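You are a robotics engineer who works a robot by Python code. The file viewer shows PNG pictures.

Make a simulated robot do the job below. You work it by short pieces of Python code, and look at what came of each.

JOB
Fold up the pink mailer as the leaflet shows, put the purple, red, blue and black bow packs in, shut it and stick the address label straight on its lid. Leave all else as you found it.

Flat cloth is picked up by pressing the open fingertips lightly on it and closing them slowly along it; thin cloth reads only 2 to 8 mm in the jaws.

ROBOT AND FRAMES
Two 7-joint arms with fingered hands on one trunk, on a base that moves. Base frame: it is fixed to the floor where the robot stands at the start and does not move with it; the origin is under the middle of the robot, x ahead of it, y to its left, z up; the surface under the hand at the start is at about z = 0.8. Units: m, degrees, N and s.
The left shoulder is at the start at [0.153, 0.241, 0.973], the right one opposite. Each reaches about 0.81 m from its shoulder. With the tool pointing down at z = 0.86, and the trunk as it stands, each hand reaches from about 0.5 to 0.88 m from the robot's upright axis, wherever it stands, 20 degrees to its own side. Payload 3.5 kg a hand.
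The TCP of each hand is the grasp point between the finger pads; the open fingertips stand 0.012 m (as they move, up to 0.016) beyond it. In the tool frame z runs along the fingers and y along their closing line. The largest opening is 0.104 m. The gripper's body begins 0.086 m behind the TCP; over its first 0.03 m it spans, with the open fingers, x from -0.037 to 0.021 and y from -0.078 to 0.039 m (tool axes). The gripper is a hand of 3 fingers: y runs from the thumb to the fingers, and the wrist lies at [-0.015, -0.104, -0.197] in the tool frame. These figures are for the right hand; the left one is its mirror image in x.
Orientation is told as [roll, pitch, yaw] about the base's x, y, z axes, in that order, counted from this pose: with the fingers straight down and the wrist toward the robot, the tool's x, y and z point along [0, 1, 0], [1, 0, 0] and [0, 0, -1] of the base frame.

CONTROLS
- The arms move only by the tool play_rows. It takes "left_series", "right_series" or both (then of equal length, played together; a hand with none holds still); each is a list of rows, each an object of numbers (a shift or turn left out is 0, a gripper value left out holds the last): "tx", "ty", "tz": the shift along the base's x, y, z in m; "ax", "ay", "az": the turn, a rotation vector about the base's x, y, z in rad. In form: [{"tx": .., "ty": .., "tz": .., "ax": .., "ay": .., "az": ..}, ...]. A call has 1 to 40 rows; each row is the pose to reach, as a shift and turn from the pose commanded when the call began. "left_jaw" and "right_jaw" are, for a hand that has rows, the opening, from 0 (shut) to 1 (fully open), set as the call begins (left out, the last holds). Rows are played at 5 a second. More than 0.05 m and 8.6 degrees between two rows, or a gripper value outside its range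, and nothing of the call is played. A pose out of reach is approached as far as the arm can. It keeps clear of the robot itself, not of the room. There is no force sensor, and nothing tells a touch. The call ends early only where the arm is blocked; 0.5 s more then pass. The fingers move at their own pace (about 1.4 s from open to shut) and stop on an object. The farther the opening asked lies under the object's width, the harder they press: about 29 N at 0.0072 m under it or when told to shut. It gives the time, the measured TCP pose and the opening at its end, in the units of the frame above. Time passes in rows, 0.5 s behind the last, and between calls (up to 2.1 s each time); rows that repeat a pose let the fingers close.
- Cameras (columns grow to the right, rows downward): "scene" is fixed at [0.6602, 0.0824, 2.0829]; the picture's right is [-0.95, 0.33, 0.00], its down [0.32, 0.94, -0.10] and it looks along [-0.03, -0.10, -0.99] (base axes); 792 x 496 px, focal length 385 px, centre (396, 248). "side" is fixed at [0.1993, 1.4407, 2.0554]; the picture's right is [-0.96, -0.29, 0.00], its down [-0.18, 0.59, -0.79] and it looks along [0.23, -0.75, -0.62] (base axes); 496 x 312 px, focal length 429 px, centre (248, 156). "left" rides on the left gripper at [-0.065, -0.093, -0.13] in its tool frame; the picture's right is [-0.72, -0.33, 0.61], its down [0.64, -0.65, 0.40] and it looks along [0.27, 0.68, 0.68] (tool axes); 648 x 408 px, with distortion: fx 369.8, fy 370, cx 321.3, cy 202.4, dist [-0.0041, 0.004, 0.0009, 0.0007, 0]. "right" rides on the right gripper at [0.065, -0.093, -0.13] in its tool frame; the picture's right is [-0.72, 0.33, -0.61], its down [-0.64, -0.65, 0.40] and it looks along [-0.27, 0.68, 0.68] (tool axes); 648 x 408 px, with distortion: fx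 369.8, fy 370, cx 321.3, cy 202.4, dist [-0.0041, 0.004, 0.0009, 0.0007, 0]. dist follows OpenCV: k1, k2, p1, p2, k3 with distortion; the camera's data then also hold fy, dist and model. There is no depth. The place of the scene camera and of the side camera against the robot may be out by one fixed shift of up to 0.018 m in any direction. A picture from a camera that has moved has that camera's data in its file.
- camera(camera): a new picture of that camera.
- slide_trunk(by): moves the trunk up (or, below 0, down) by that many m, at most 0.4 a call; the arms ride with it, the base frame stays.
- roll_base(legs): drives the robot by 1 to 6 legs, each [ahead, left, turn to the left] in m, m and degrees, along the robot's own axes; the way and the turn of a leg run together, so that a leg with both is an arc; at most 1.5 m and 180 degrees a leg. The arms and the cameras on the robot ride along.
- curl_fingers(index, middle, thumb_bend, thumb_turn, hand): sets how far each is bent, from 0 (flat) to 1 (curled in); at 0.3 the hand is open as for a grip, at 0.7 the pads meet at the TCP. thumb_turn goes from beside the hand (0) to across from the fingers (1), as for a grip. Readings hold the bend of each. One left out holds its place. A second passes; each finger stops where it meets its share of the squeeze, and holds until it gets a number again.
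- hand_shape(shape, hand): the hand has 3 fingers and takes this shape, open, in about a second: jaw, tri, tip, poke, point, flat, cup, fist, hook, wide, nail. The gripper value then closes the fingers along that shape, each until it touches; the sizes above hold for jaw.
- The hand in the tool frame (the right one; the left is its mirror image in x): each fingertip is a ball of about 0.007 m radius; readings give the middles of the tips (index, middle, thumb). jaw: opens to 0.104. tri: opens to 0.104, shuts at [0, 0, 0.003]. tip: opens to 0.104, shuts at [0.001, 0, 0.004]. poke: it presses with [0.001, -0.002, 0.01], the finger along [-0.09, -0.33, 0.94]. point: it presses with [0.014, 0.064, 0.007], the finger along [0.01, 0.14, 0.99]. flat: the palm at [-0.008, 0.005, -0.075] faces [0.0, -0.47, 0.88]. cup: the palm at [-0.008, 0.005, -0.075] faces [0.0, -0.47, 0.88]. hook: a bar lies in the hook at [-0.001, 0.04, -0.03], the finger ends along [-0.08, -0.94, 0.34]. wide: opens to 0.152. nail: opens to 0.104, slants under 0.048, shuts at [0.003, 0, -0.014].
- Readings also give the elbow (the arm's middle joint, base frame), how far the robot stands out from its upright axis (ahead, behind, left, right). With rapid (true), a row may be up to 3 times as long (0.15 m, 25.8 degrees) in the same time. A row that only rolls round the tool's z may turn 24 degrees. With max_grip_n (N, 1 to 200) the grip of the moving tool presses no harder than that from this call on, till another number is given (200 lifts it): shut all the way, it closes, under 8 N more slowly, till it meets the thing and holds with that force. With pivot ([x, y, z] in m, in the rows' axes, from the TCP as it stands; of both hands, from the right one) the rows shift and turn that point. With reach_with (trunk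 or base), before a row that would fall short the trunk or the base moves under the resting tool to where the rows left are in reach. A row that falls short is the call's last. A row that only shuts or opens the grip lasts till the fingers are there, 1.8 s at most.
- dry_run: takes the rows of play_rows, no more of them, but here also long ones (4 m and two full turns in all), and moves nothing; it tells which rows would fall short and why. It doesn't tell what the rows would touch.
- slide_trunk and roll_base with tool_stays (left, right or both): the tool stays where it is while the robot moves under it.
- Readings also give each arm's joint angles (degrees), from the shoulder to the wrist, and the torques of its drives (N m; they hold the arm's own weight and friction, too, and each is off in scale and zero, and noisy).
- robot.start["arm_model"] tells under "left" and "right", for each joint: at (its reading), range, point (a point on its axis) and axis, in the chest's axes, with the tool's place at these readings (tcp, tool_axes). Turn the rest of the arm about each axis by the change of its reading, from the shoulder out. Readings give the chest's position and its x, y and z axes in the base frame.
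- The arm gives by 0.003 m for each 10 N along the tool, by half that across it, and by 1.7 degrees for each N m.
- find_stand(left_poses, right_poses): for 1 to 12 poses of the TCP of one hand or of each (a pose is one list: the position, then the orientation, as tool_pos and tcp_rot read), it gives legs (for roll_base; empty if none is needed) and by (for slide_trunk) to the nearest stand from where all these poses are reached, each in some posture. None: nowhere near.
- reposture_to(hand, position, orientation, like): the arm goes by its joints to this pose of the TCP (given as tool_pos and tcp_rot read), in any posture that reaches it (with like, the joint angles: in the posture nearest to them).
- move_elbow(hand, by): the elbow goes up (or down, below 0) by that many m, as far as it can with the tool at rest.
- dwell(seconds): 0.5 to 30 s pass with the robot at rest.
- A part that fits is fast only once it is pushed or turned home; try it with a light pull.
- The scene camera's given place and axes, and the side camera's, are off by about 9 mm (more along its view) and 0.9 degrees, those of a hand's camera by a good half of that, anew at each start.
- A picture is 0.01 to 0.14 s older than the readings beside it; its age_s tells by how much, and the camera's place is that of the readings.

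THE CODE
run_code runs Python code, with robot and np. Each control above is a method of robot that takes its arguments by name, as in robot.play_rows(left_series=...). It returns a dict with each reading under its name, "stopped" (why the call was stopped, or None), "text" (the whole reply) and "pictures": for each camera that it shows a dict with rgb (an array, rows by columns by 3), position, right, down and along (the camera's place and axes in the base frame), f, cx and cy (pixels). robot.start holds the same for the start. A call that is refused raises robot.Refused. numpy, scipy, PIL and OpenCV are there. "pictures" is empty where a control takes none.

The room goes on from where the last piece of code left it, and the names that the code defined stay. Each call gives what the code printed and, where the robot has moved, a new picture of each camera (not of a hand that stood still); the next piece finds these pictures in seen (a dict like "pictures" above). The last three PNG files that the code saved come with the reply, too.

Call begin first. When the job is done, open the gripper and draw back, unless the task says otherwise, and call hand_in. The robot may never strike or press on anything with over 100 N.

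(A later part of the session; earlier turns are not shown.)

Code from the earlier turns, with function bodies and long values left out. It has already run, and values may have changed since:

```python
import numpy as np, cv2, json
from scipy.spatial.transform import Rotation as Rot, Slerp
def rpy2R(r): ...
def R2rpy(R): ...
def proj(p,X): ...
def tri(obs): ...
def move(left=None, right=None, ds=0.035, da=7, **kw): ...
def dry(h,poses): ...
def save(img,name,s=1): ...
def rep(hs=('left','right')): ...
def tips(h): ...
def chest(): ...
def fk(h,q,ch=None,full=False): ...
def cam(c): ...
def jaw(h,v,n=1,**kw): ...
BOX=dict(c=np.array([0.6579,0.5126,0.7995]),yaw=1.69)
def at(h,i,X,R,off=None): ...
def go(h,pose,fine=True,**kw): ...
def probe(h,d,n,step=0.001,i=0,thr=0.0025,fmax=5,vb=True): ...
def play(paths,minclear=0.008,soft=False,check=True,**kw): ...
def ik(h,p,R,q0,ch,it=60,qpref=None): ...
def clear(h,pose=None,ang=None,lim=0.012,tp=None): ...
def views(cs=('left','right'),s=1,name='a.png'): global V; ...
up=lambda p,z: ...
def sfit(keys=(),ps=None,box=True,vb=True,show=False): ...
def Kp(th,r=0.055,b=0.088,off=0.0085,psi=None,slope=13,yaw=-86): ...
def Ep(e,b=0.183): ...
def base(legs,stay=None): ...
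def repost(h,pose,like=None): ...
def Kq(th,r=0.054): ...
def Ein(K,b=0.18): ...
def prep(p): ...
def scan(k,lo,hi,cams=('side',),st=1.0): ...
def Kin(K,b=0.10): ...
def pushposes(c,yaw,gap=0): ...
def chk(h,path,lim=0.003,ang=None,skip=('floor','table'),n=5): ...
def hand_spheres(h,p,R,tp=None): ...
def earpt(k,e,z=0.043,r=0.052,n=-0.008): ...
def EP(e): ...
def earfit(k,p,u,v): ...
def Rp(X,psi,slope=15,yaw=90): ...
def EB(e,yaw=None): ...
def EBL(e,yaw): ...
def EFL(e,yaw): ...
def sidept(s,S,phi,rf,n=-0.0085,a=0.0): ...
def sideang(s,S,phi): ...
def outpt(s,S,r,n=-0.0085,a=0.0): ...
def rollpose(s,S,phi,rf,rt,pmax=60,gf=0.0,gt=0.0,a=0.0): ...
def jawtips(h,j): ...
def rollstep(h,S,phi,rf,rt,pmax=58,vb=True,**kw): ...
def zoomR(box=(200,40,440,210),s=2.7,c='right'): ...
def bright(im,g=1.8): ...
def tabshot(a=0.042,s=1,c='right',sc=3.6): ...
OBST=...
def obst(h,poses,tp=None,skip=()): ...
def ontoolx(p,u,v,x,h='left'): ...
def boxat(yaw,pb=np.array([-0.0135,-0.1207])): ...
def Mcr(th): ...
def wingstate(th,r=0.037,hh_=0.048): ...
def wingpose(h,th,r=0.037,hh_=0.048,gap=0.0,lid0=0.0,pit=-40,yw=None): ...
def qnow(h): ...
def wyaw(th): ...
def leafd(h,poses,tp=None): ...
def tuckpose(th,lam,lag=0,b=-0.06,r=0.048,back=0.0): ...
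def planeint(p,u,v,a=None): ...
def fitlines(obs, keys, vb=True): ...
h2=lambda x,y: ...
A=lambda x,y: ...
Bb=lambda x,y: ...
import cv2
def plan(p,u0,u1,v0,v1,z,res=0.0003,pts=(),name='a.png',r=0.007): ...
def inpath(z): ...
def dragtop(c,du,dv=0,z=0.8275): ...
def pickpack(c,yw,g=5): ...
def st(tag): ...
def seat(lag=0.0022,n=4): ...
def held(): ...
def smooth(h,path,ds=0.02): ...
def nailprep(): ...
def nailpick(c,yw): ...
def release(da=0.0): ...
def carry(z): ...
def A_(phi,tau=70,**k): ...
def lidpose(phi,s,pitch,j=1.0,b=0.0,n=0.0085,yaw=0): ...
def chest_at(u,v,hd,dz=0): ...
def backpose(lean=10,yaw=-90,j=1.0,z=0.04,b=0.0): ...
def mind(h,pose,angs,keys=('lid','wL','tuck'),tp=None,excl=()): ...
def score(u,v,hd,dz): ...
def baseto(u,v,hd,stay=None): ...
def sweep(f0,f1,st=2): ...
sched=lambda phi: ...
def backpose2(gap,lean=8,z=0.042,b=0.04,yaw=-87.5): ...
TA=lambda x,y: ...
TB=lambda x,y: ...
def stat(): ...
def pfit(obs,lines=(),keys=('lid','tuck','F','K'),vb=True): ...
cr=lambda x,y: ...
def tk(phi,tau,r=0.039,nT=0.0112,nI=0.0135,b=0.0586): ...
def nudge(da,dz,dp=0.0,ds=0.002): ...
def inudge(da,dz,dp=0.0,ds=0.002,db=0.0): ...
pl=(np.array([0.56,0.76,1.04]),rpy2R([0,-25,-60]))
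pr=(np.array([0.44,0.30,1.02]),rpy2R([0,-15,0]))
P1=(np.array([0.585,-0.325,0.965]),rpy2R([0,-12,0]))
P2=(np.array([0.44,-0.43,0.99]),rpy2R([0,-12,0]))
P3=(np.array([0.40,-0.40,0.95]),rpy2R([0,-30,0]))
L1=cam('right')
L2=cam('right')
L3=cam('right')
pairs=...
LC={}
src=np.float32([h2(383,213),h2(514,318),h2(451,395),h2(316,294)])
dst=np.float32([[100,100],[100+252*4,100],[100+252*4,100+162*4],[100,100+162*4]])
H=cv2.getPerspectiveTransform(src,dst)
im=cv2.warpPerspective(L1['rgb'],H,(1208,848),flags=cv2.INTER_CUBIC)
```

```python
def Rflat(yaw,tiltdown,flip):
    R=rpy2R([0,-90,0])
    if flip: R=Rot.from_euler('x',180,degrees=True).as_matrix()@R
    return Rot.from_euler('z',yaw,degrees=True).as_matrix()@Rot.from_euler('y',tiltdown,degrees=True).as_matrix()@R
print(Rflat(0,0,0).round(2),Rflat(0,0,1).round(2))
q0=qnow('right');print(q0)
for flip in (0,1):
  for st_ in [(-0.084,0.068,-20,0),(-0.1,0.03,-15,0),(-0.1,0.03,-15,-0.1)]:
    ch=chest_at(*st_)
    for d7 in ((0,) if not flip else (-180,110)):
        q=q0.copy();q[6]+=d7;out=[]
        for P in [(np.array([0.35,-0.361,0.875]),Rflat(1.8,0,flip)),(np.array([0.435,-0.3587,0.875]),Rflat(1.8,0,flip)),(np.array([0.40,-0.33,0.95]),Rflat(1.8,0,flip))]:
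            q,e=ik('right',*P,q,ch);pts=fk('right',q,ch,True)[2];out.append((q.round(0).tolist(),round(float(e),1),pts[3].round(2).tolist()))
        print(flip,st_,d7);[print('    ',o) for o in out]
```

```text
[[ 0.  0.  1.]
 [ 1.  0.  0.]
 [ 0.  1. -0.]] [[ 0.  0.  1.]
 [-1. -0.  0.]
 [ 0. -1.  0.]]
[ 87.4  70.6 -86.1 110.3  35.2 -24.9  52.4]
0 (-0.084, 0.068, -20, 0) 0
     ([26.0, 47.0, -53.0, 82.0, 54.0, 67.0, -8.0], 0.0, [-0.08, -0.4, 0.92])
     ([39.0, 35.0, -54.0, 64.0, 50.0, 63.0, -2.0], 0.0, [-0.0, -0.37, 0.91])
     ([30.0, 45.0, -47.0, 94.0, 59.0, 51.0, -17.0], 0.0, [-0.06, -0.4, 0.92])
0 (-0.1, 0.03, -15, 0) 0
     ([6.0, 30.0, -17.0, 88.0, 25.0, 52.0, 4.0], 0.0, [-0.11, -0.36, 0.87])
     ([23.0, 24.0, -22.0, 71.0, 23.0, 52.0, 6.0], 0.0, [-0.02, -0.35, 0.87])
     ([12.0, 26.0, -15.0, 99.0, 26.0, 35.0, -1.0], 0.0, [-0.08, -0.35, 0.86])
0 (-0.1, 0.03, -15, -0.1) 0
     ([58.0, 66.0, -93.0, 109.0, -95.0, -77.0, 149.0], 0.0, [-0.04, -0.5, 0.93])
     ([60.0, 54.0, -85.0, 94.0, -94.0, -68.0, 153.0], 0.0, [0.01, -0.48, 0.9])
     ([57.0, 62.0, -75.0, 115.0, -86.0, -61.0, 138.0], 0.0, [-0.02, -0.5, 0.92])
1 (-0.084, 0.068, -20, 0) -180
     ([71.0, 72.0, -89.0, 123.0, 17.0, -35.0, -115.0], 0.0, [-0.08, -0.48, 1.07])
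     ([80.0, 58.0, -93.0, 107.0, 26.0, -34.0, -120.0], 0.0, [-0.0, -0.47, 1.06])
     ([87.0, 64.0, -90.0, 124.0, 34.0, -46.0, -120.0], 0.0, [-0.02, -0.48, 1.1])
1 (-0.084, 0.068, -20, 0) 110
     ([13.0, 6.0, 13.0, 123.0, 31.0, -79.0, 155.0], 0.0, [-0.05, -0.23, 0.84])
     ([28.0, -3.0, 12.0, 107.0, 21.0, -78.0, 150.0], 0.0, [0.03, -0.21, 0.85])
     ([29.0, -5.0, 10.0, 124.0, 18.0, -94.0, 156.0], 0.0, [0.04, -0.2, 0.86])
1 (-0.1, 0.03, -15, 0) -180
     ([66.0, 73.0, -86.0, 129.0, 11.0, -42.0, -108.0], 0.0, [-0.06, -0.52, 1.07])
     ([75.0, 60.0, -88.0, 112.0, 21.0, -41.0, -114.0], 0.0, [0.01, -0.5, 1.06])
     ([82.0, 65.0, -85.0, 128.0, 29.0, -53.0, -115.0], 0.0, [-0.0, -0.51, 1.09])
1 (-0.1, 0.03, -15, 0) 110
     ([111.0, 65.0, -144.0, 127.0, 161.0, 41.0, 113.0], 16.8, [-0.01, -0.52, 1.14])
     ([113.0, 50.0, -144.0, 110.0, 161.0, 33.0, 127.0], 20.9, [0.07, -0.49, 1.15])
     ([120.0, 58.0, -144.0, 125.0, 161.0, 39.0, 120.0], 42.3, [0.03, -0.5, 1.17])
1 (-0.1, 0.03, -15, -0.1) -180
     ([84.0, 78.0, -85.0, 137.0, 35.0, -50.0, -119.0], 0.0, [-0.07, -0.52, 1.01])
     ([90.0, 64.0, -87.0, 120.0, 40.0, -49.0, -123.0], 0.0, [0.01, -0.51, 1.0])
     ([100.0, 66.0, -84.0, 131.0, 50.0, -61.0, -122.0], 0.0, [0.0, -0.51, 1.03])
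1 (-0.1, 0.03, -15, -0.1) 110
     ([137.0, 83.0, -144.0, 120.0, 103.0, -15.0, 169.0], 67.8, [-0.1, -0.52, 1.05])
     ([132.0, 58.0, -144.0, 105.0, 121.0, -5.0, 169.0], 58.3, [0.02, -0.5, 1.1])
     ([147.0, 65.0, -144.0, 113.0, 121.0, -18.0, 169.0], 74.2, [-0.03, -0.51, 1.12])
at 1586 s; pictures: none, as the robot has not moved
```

```python
import inspect
rep()
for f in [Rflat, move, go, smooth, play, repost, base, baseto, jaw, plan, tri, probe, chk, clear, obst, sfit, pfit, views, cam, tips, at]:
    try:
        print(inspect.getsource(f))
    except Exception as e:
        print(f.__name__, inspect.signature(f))
print(LC, BOX)
```

```text
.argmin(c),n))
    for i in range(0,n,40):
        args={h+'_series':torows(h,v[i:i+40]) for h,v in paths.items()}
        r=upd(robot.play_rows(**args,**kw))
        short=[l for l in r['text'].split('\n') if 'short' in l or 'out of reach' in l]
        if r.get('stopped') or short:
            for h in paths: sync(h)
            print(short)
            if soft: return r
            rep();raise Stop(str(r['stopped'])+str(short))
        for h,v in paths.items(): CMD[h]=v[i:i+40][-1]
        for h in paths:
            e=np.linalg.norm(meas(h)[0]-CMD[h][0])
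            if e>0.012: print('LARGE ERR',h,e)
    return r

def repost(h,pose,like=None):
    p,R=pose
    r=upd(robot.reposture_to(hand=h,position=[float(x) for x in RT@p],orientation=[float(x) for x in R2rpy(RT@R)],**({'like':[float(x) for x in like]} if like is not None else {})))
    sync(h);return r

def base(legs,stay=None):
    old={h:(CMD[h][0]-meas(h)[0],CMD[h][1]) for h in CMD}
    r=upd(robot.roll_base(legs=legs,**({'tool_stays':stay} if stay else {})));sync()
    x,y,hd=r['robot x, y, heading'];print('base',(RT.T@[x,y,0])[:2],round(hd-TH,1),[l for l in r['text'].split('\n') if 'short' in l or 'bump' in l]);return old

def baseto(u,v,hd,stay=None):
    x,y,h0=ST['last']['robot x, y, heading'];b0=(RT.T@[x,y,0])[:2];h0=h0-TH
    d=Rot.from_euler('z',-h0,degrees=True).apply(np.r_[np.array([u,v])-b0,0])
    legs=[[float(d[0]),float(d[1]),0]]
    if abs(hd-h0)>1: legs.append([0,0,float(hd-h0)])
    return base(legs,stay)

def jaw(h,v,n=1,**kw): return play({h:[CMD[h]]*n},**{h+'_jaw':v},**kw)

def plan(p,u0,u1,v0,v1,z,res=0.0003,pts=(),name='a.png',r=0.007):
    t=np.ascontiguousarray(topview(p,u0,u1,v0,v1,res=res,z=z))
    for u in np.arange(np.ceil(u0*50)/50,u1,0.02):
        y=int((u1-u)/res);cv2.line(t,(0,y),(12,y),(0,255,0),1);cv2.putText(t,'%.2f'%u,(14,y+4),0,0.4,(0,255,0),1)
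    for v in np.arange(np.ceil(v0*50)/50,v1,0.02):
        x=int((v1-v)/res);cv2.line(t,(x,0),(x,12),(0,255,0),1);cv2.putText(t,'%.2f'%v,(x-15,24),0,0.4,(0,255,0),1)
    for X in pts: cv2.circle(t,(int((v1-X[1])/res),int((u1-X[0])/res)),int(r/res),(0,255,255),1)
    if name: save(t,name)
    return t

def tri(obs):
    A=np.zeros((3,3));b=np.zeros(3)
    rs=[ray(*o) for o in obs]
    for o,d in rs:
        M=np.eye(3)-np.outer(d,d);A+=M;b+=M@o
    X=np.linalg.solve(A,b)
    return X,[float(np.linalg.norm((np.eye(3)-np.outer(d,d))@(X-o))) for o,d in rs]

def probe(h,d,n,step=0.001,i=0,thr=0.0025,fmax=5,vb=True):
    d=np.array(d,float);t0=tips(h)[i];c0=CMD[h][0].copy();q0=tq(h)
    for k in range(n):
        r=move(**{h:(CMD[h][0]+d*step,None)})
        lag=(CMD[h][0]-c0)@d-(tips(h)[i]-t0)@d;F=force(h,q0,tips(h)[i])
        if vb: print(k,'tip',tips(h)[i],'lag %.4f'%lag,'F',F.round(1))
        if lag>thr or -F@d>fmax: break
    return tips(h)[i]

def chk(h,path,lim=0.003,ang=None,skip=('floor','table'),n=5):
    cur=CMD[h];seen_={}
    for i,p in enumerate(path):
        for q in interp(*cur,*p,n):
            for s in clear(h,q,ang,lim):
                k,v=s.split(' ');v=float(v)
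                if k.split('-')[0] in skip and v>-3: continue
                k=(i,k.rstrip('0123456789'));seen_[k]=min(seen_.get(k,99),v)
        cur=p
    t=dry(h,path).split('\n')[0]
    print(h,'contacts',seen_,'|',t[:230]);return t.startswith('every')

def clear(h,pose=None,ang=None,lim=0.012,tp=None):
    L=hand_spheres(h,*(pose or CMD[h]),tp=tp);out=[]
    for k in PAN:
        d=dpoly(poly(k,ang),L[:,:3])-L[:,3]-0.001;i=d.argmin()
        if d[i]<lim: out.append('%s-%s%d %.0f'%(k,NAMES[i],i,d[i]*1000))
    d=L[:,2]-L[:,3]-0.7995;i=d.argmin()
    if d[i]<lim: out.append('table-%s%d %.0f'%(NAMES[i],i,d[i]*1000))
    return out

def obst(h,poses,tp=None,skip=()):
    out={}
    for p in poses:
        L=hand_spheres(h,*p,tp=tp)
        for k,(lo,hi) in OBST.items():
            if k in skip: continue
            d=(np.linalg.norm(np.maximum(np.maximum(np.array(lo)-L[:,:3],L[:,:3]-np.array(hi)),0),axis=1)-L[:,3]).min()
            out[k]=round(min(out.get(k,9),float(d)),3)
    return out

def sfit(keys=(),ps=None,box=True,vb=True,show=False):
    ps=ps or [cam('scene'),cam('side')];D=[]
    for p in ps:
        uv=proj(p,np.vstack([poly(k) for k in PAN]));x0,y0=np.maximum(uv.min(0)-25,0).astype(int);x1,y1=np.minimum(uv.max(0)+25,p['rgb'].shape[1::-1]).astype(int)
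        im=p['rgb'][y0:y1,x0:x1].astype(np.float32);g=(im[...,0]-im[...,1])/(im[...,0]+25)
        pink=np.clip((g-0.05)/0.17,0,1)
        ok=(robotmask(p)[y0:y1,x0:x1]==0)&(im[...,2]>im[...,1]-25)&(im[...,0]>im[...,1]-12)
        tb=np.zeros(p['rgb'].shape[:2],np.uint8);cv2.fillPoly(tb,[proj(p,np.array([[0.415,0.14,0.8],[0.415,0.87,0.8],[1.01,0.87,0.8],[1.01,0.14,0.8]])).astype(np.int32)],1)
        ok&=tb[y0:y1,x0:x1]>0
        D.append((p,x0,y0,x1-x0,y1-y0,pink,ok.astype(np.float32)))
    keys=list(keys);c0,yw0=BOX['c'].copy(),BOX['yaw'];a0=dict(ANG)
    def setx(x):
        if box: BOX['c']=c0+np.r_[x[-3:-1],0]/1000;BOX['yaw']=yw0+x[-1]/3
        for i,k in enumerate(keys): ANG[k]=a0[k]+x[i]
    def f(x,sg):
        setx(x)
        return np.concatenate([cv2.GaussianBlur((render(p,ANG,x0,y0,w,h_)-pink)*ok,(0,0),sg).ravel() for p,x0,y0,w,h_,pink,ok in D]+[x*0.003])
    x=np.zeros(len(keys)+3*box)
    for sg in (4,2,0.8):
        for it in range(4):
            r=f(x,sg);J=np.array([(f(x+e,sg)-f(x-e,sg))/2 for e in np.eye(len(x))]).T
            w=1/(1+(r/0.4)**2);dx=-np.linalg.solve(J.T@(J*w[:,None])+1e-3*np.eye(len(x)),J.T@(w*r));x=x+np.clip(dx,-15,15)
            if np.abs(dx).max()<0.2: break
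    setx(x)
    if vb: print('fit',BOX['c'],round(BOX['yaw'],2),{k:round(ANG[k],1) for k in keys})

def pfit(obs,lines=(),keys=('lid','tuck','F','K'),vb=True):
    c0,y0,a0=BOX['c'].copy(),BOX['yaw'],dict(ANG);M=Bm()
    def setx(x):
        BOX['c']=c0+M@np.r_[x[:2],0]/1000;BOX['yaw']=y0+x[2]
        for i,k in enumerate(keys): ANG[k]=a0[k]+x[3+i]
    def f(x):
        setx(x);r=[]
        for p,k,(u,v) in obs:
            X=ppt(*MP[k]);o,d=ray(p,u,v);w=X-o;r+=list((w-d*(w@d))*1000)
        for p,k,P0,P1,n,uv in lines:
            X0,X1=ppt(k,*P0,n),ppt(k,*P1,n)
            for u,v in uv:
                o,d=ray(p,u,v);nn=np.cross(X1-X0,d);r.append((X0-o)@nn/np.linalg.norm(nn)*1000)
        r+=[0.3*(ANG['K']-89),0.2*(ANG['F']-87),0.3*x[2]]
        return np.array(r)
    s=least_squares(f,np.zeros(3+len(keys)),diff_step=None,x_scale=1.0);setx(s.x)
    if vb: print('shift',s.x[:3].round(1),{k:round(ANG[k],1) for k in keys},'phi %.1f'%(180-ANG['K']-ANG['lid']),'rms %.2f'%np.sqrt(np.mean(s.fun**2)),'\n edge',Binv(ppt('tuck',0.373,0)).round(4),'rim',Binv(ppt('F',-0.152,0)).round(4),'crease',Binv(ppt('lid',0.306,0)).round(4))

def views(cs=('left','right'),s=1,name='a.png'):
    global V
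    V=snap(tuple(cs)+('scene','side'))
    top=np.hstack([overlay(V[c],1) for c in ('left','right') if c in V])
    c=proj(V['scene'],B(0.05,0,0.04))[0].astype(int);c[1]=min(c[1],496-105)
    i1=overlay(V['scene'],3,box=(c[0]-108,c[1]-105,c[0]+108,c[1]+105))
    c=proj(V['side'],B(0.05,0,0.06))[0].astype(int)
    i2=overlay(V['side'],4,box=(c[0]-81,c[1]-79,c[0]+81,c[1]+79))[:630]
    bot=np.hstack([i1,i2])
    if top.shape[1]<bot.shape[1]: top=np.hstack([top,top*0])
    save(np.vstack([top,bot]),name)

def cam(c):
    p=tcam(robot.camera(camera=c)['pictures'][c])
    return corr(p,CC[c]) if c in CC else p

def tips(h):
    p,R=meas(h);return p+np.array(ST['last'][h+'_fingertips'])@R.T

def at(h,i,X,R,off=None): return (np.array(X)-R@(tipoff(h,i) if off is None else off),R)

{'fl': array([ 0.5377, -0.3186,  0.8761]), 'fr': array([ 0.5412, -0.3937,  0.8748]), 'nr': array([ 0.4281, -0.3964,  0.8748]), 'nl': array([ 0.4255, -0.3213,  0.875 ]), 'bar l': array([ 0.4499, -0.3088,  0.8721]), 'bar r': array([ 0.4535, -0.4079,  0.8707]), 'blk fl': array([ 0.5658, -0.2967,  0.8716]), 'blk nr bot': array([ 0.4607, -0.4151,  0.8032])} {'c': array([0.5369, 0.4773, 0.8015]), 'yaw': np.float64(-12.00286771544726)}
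at 1586 s; pictures: none, as the robot has not moved
```

```python
rep()
pr=cam('right');ps=cam('scene');pd=cam('side')
save(pr['rgb'],'a.png',2);save(ps['rgb'],'b.png',2);save(pd['rgb'],'c.png',2)
```

```text
left pos [0.4281 0.2411 1.0415] rpy [ -0.2 -25.3 -53.8] gap 0.1021 err [ 0.0001  0.0004 -0.0001] aerr [ 0.1  0.1 -0. ] 
   q [-19.0, 65.8, 54.4, 133.3, 96.8, -58.2, -7.6] elb [0.1486 0.5467 1.0329] bend [0.3, 0.3, 0.3, 0.97]
right pos [ 0.4    -0.4006  0.9497] rpy [ -0.4 -30.1   0.5] gap 0.104 err [ 0.     -0.0006 -0.0003] aerr [-0.3 -0.1  0.3] 
   q [87.4, 70.6, -86.1, 110.3, 35.2, -24.9, 52.4] elb [-0.0589 -0.4835  1.1026] bend [0.3, 0.3, 0.3, 0.97]
at 1586 s; pictures: a.png, b.png, c.png
```

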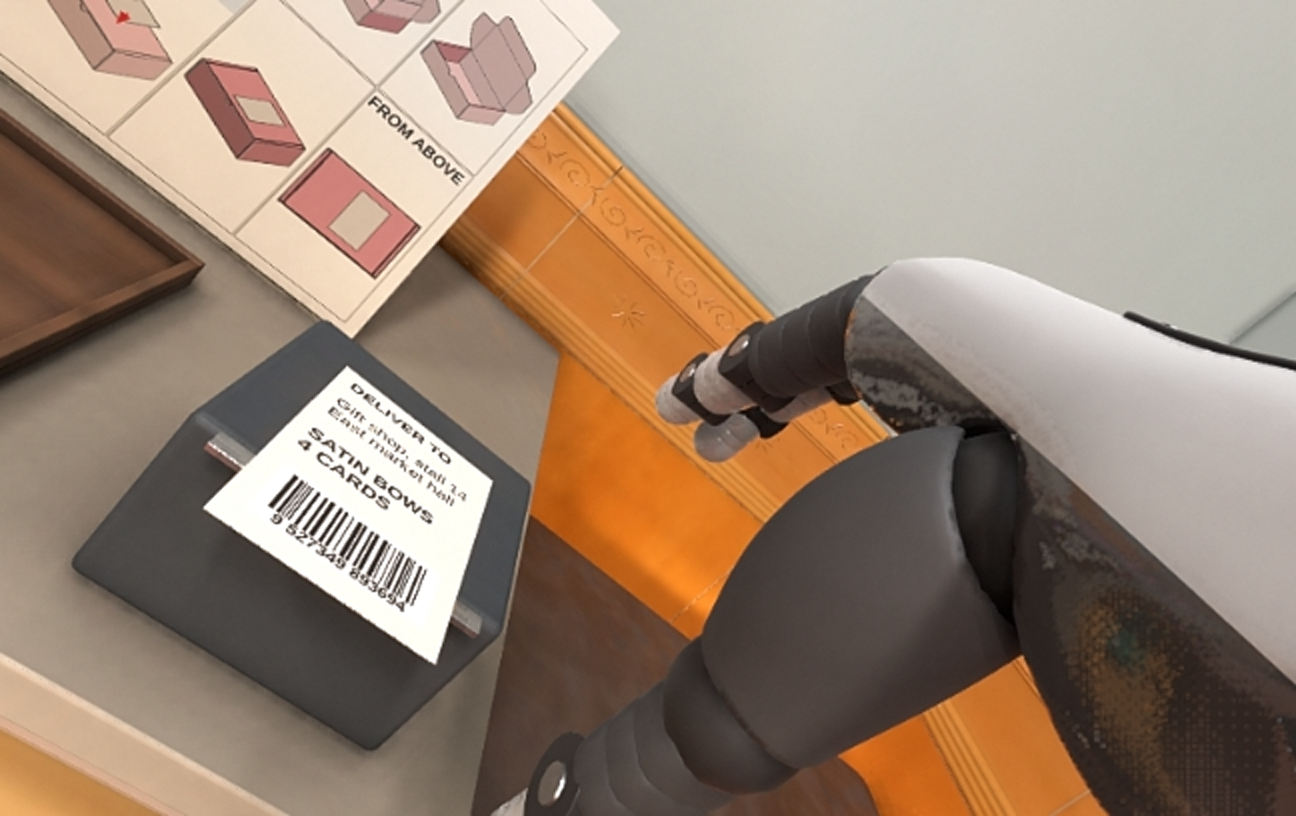

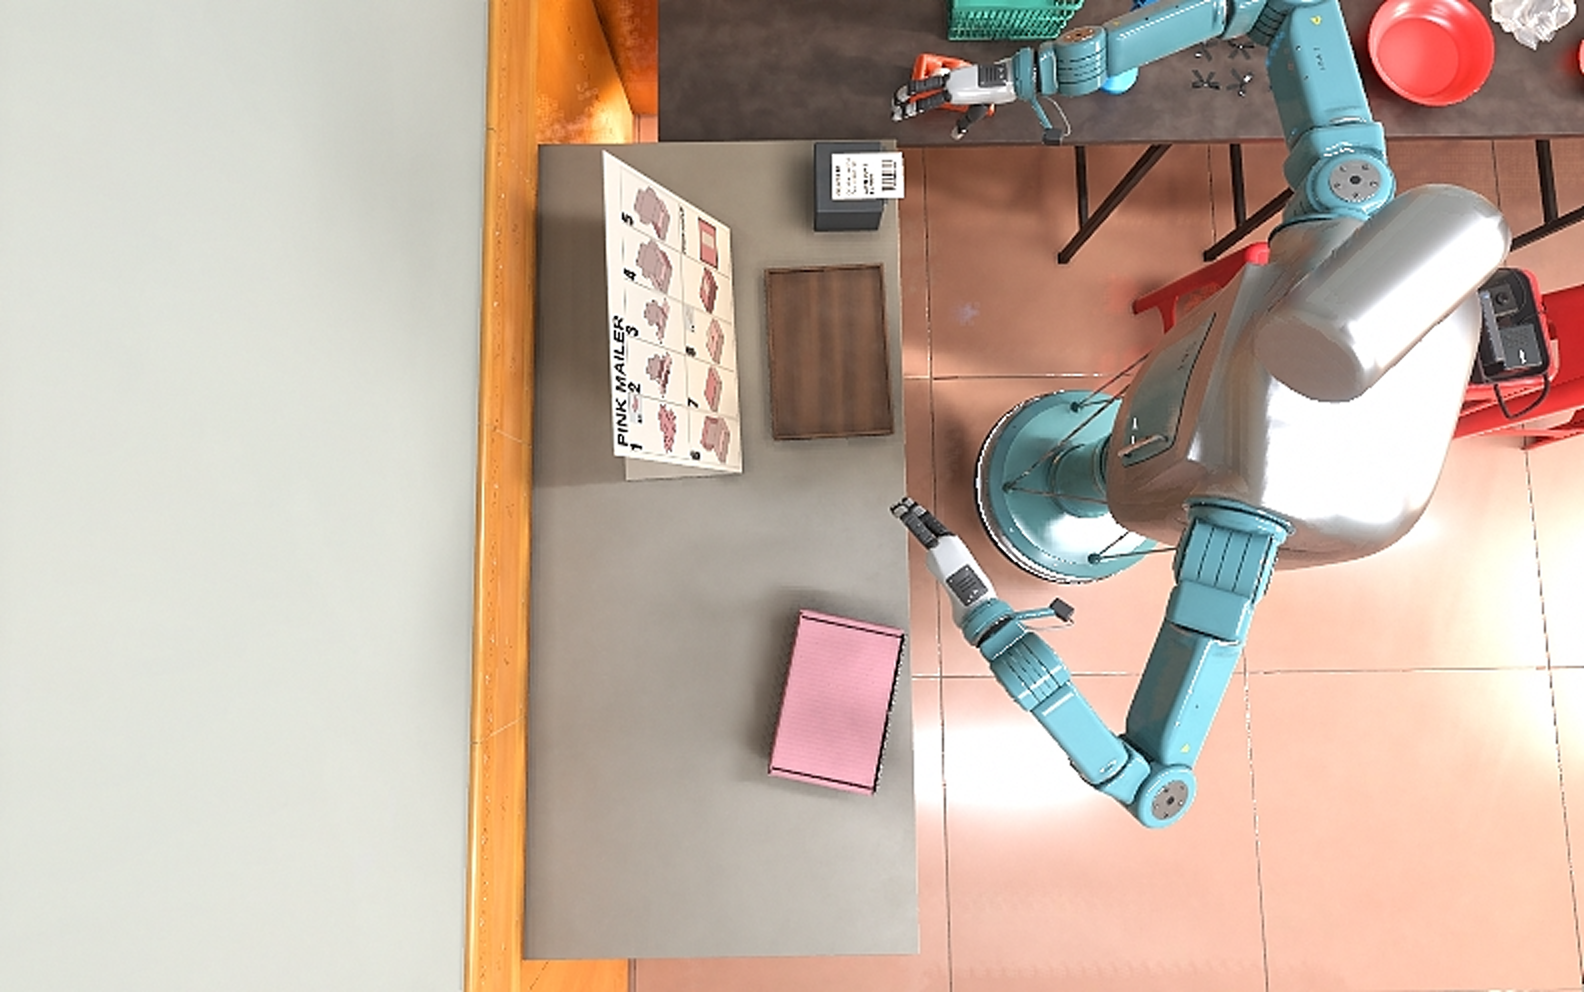

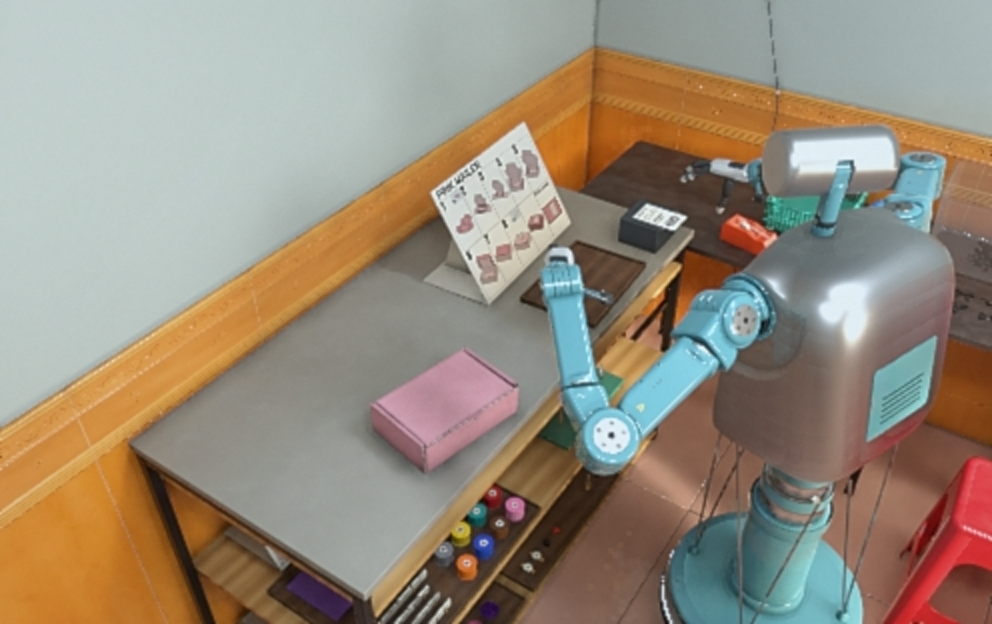

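```python
print(OBST)
q0=qnow('right');print(q0)
Pg=(np.array([0.34,-0.361,0.95]),Rflat(1.8,0,1))
res=ik('right',*Pg,np.array([71,72,-89,123,17,-35,-115.]),chest())
print(res)
```

```text
{'tray': ((0.41, -0.26, 0.7), (0.65, 0.07, 0.83)), 'leaf': ((0.67, -0.35, 0.7), (1.02, 0.125, 1.07)), 'block': ((0.39, -0.47, 0.7), (0.56, -0.29, 0.91))}
[ 87.4  70.6 -86.1 110.3  35.2 -24.9  52.4]
(array([  80.6148,   78.0806,  -85.7677,  131.7572,   35.0051,  -40.8943, -125.1847]), np.float64(0.0013674066561023723))
at 1586 s; pictures: none, as the robot has not moved
```

```python
Pg=(np.array([0.36,-0.361,0.98]),Rflat(1.8,0,1))
qg,e=ik('right',*Pg,np.array([80,72,-89,123,27,-35,-120.]),chest());print(qg,e)
path=[]
for s in np.linspace(0,1,31)[1:]:
    q=q0+(qg-q0)*s;p,R,pts,_=fk('right',q,None,True)
    p=p+np.array([0,0,0.05*np.sin(np.pi*s)])*0
    path.append((p,R))
    L=hand_spheres('right',p,R)
    if int(s*30)%3==0: print(round(s,2),p.round(3),R2rpy(R).round(0),'lo',(L[:,:3]-L[:,3:]).min(0).round(3),'hi',(L[:,:3]+L[:,3:]).max(0).round(3),obst('right',[(p,R)]))
print(dry('right',path))
```

```text
[  89.006    75.3218  -87.5094  129.6332   43.1901  -43.815  -128.7772] 0.0010672675253884805
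0.1 [ 0.392 -0.405  0.945] [-18. -26.  16.] lo [ 0.163 -0.455  0.91 ] hi [ 0.454 -0.318  1.115] {'tray': 0.179, 'leaf': 0.222, 'block': 0.042}
0.2 [ 0.386 -0.41   0.943] [-34. -19.  30.] lo [ 0.158 -0.448  0.915] hi [ 0.446 -0.331  1.117] {'tray': 0.167, 'leaf': 0.228, 'block': 0.04}
0.3 [ 0.38  -0.414  0.944] [-47.  -9.  41.] lo [ 0.154 -0.461  0.927] hi [ 0.438 -0.337  1.118] {'tray': 0.157, 'leaf': 0.235, 'block': 0.03}
0.4 [ 0.376 -0.417  0.948] [-57.   4.  50.] lo [ 0.149 -0.471  0.931] hi [ 0.429 -0.329  1.12 ] {'tray': 0.148, 'leaf': 0.243, 'block': 0.021}
0.5 [ 0.373 -0.416  0.954] [-65.  17.  58.] lo [ 0.144 -0.473  0.924] hi [ 0.419 -0.324  1.121] {'tray': 0.142, 'leaf': 0.252, 'block': 0.014}
0.6 [ 0.371 -0.412  0.961] [-73.  31.  64.] lo [ 0.139 -0.466  0.918] hi [ 0.409 -0.323  1.123] {'tray': 0.139, 'leaf': 0.261, 'block': 0.008}
0.7 [ 0.37  -0.404  0.968] [-79.  46.  70.] lo [ 0.134 -0.469  0.915] hi [ 0.4   -0.324  1.124] {'tray': 0.138, 'leaf': 0.271, 'block': 0.006}
0.8 [ 0.368 -0.393  0.974] [-85.  60.  75.] lo [ 0.129 -0.473  0.913] hi [ 0.39  -0.32   1.126] {'tray': 0.134, 'leaf': 0.28, 'block': 0.01}
0.9 [ 0.365 -0.378  0.978] [-90.  75.  80.] lo [ 0.123 -0.469  0.913] hi [ 0.38  -0.313  1.127] {'tray': 0.13, 'leaf': 0.29, 'block': 0.015}
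1.0 [ 0.36  -0.361  0.98 ] [-150.   90.   32.] lo [ 0.118 -0.456  0.914] hi [ 0.371 -0.307  1.129] {'tray': 0.129, 'leaf': 0.299, 'block': 0.022}
every row is in reach
right fingertips at the last pose, as now bent (base frame): [[0.229, -0.464, 0.921], [0.235, -0.448, 0.921], [0.23, -0.458, 1.04]]
at 1586 s; pictures: scene, side
```

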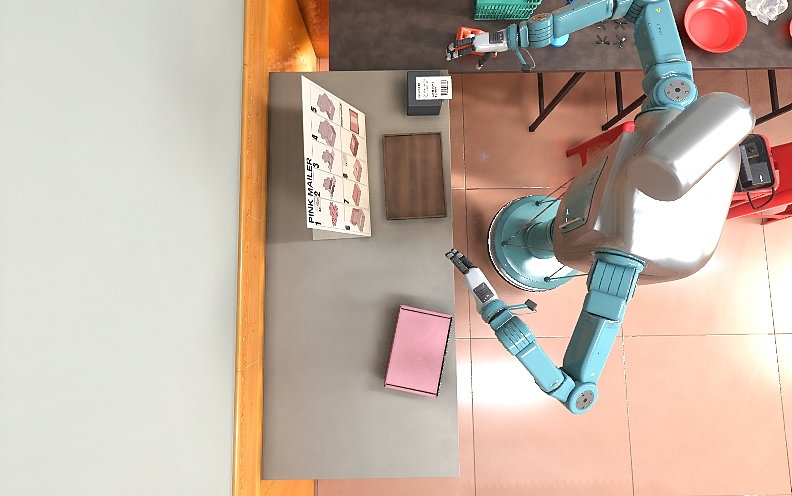

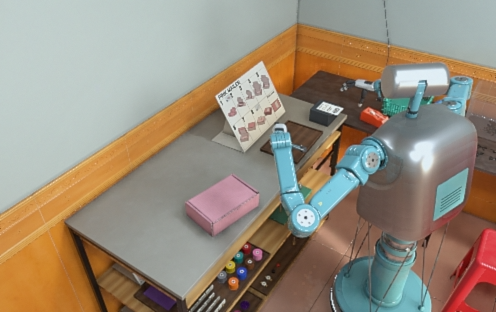

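```python
jaw('right',0.3,n=4)
play({'right':path})
rep();print(tips('right'))
pr=cam('right');save(pr['rgb'],'a.png',2)
```

```text
left pos [0.4281 0.2411 1.0414] rpy [ -0.2 -25.3 -53.8] gap 0.1021 err [ 0.0001  0.0004 -0.0002] aerr [ 0.1  0.1 -0. ] 
   q [-18.6, 65.8, 54.7, 133.3, 97.0, -58.6, -7.4] elb [0.1479 0.548  1.0331] bend [0.3, 0.3, 0.3, 0.97]
right pos [ 0.3603 -0.363   0.9808] rpy [  51.7   89.7 -126.2] gap 0.0313 err [ 0.0003 -0.002   0.0008] aerr [-0.2  0.2  0.3] 
   q [122.5, 73.0, -124.0, 129.5, 40.2, -37.4, -119.2] elb [-0.0696 -0.485   1.1545] bend [0.58, 0.58, 0.58, 1.0]
[[ 0.3647 -0.3686  0.9582]
 [ 0.3641 -0.3523  0.9572]
 [ 0.3637 -0.3632  1.0051]]
at 1594 s; pictures: scene, right, side, a.png
```

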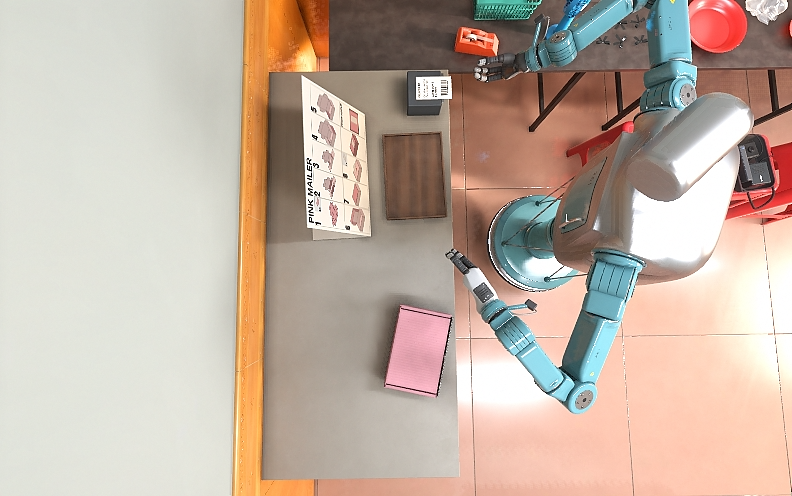

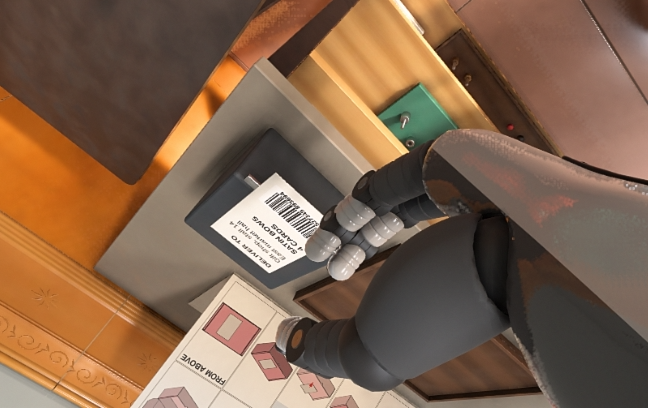

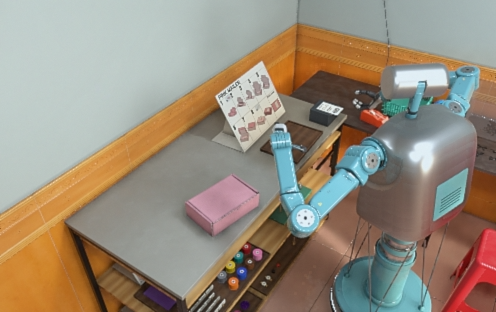

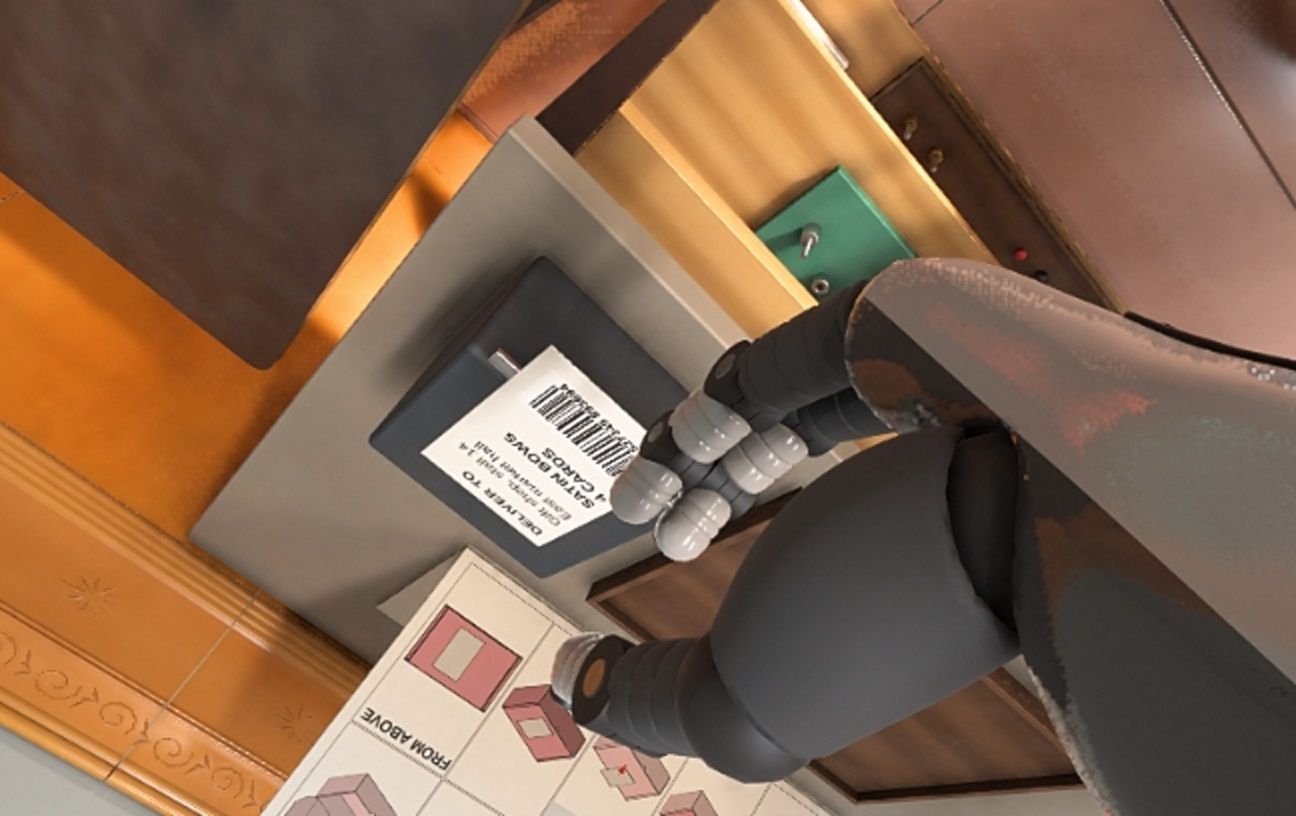

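```python
def showL(p,name='a.png',s=2,L=None):
    im=cv2.resize(p['rgb'],None,fx=s,fy=s,interpolation=cv2.INTER_CUBIC)
    for k,X in (L or LC).items():
        uv=proj(p,X)[0];cv2.circle(im,tuple(((uv+0.5)*s-0.5).round().astype(int).tolist()),4,(255,0,0),1)
    save(im,name)
LP=[pr];showL(pr,'b.png')
Rl=Rflat(1.8,0,1)
tgt=(np.array([0.385,-0.3602,0.875]),Rl)
print(dry('right',[(np.array([0.37,-0.3607,0.93]),Rl),tgt]))
go('right',[(np.array([0.37,-0.3607,0.93]),Rl),tgt]);rep();print(tips('right'))
pr=cam('right');LP.append(pr);showL(pr)
```

```text
every row is in reach
right fingertips at the last pose, as now bent (base frame): [[0.254, -0.471, 0.853], [0.259, -0.455, 0.852], [0.255, -0.465, 0.899]]
left pos [0.4279 0.2411 1.0417] rpy [ -0.2 -25.3 -53.8] gap 0.1021 err [-0.0002  0.0005  0.0001] aerr [ 0.1  0.1 -0. ] 
   q [-18.6, 65.9, 54.8, 133.3, 97.0, -58.6, -7.3] elb [0.1471 0.5474 1.0344] bend [0.3, 0.3, 0.3, 0.97]
right pos [ 0.3854 -0.3609  0.8754] rpy [  65.5   89.9 -112.5] gap 0.0312 err [ 0.0004 -0.0007  0.0004] aerr [-0.1  0.   0.2] 
   q [99.1, 64.1, -118.6, 117.6, 12.6, -31.9, -99.6] elb [-0.0251 -0.4802  1.1119] bend [0.58, 0.58, 0.58, 1.0]
[[ 0.3899 -0.3664  0.8528]
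 [ 0.3893 -0.3501  0.8519]
 [ 0.3887 -0.3611  0.8997]]
at 1595 s; pictures: scene, right, side, b.png, a.png
```

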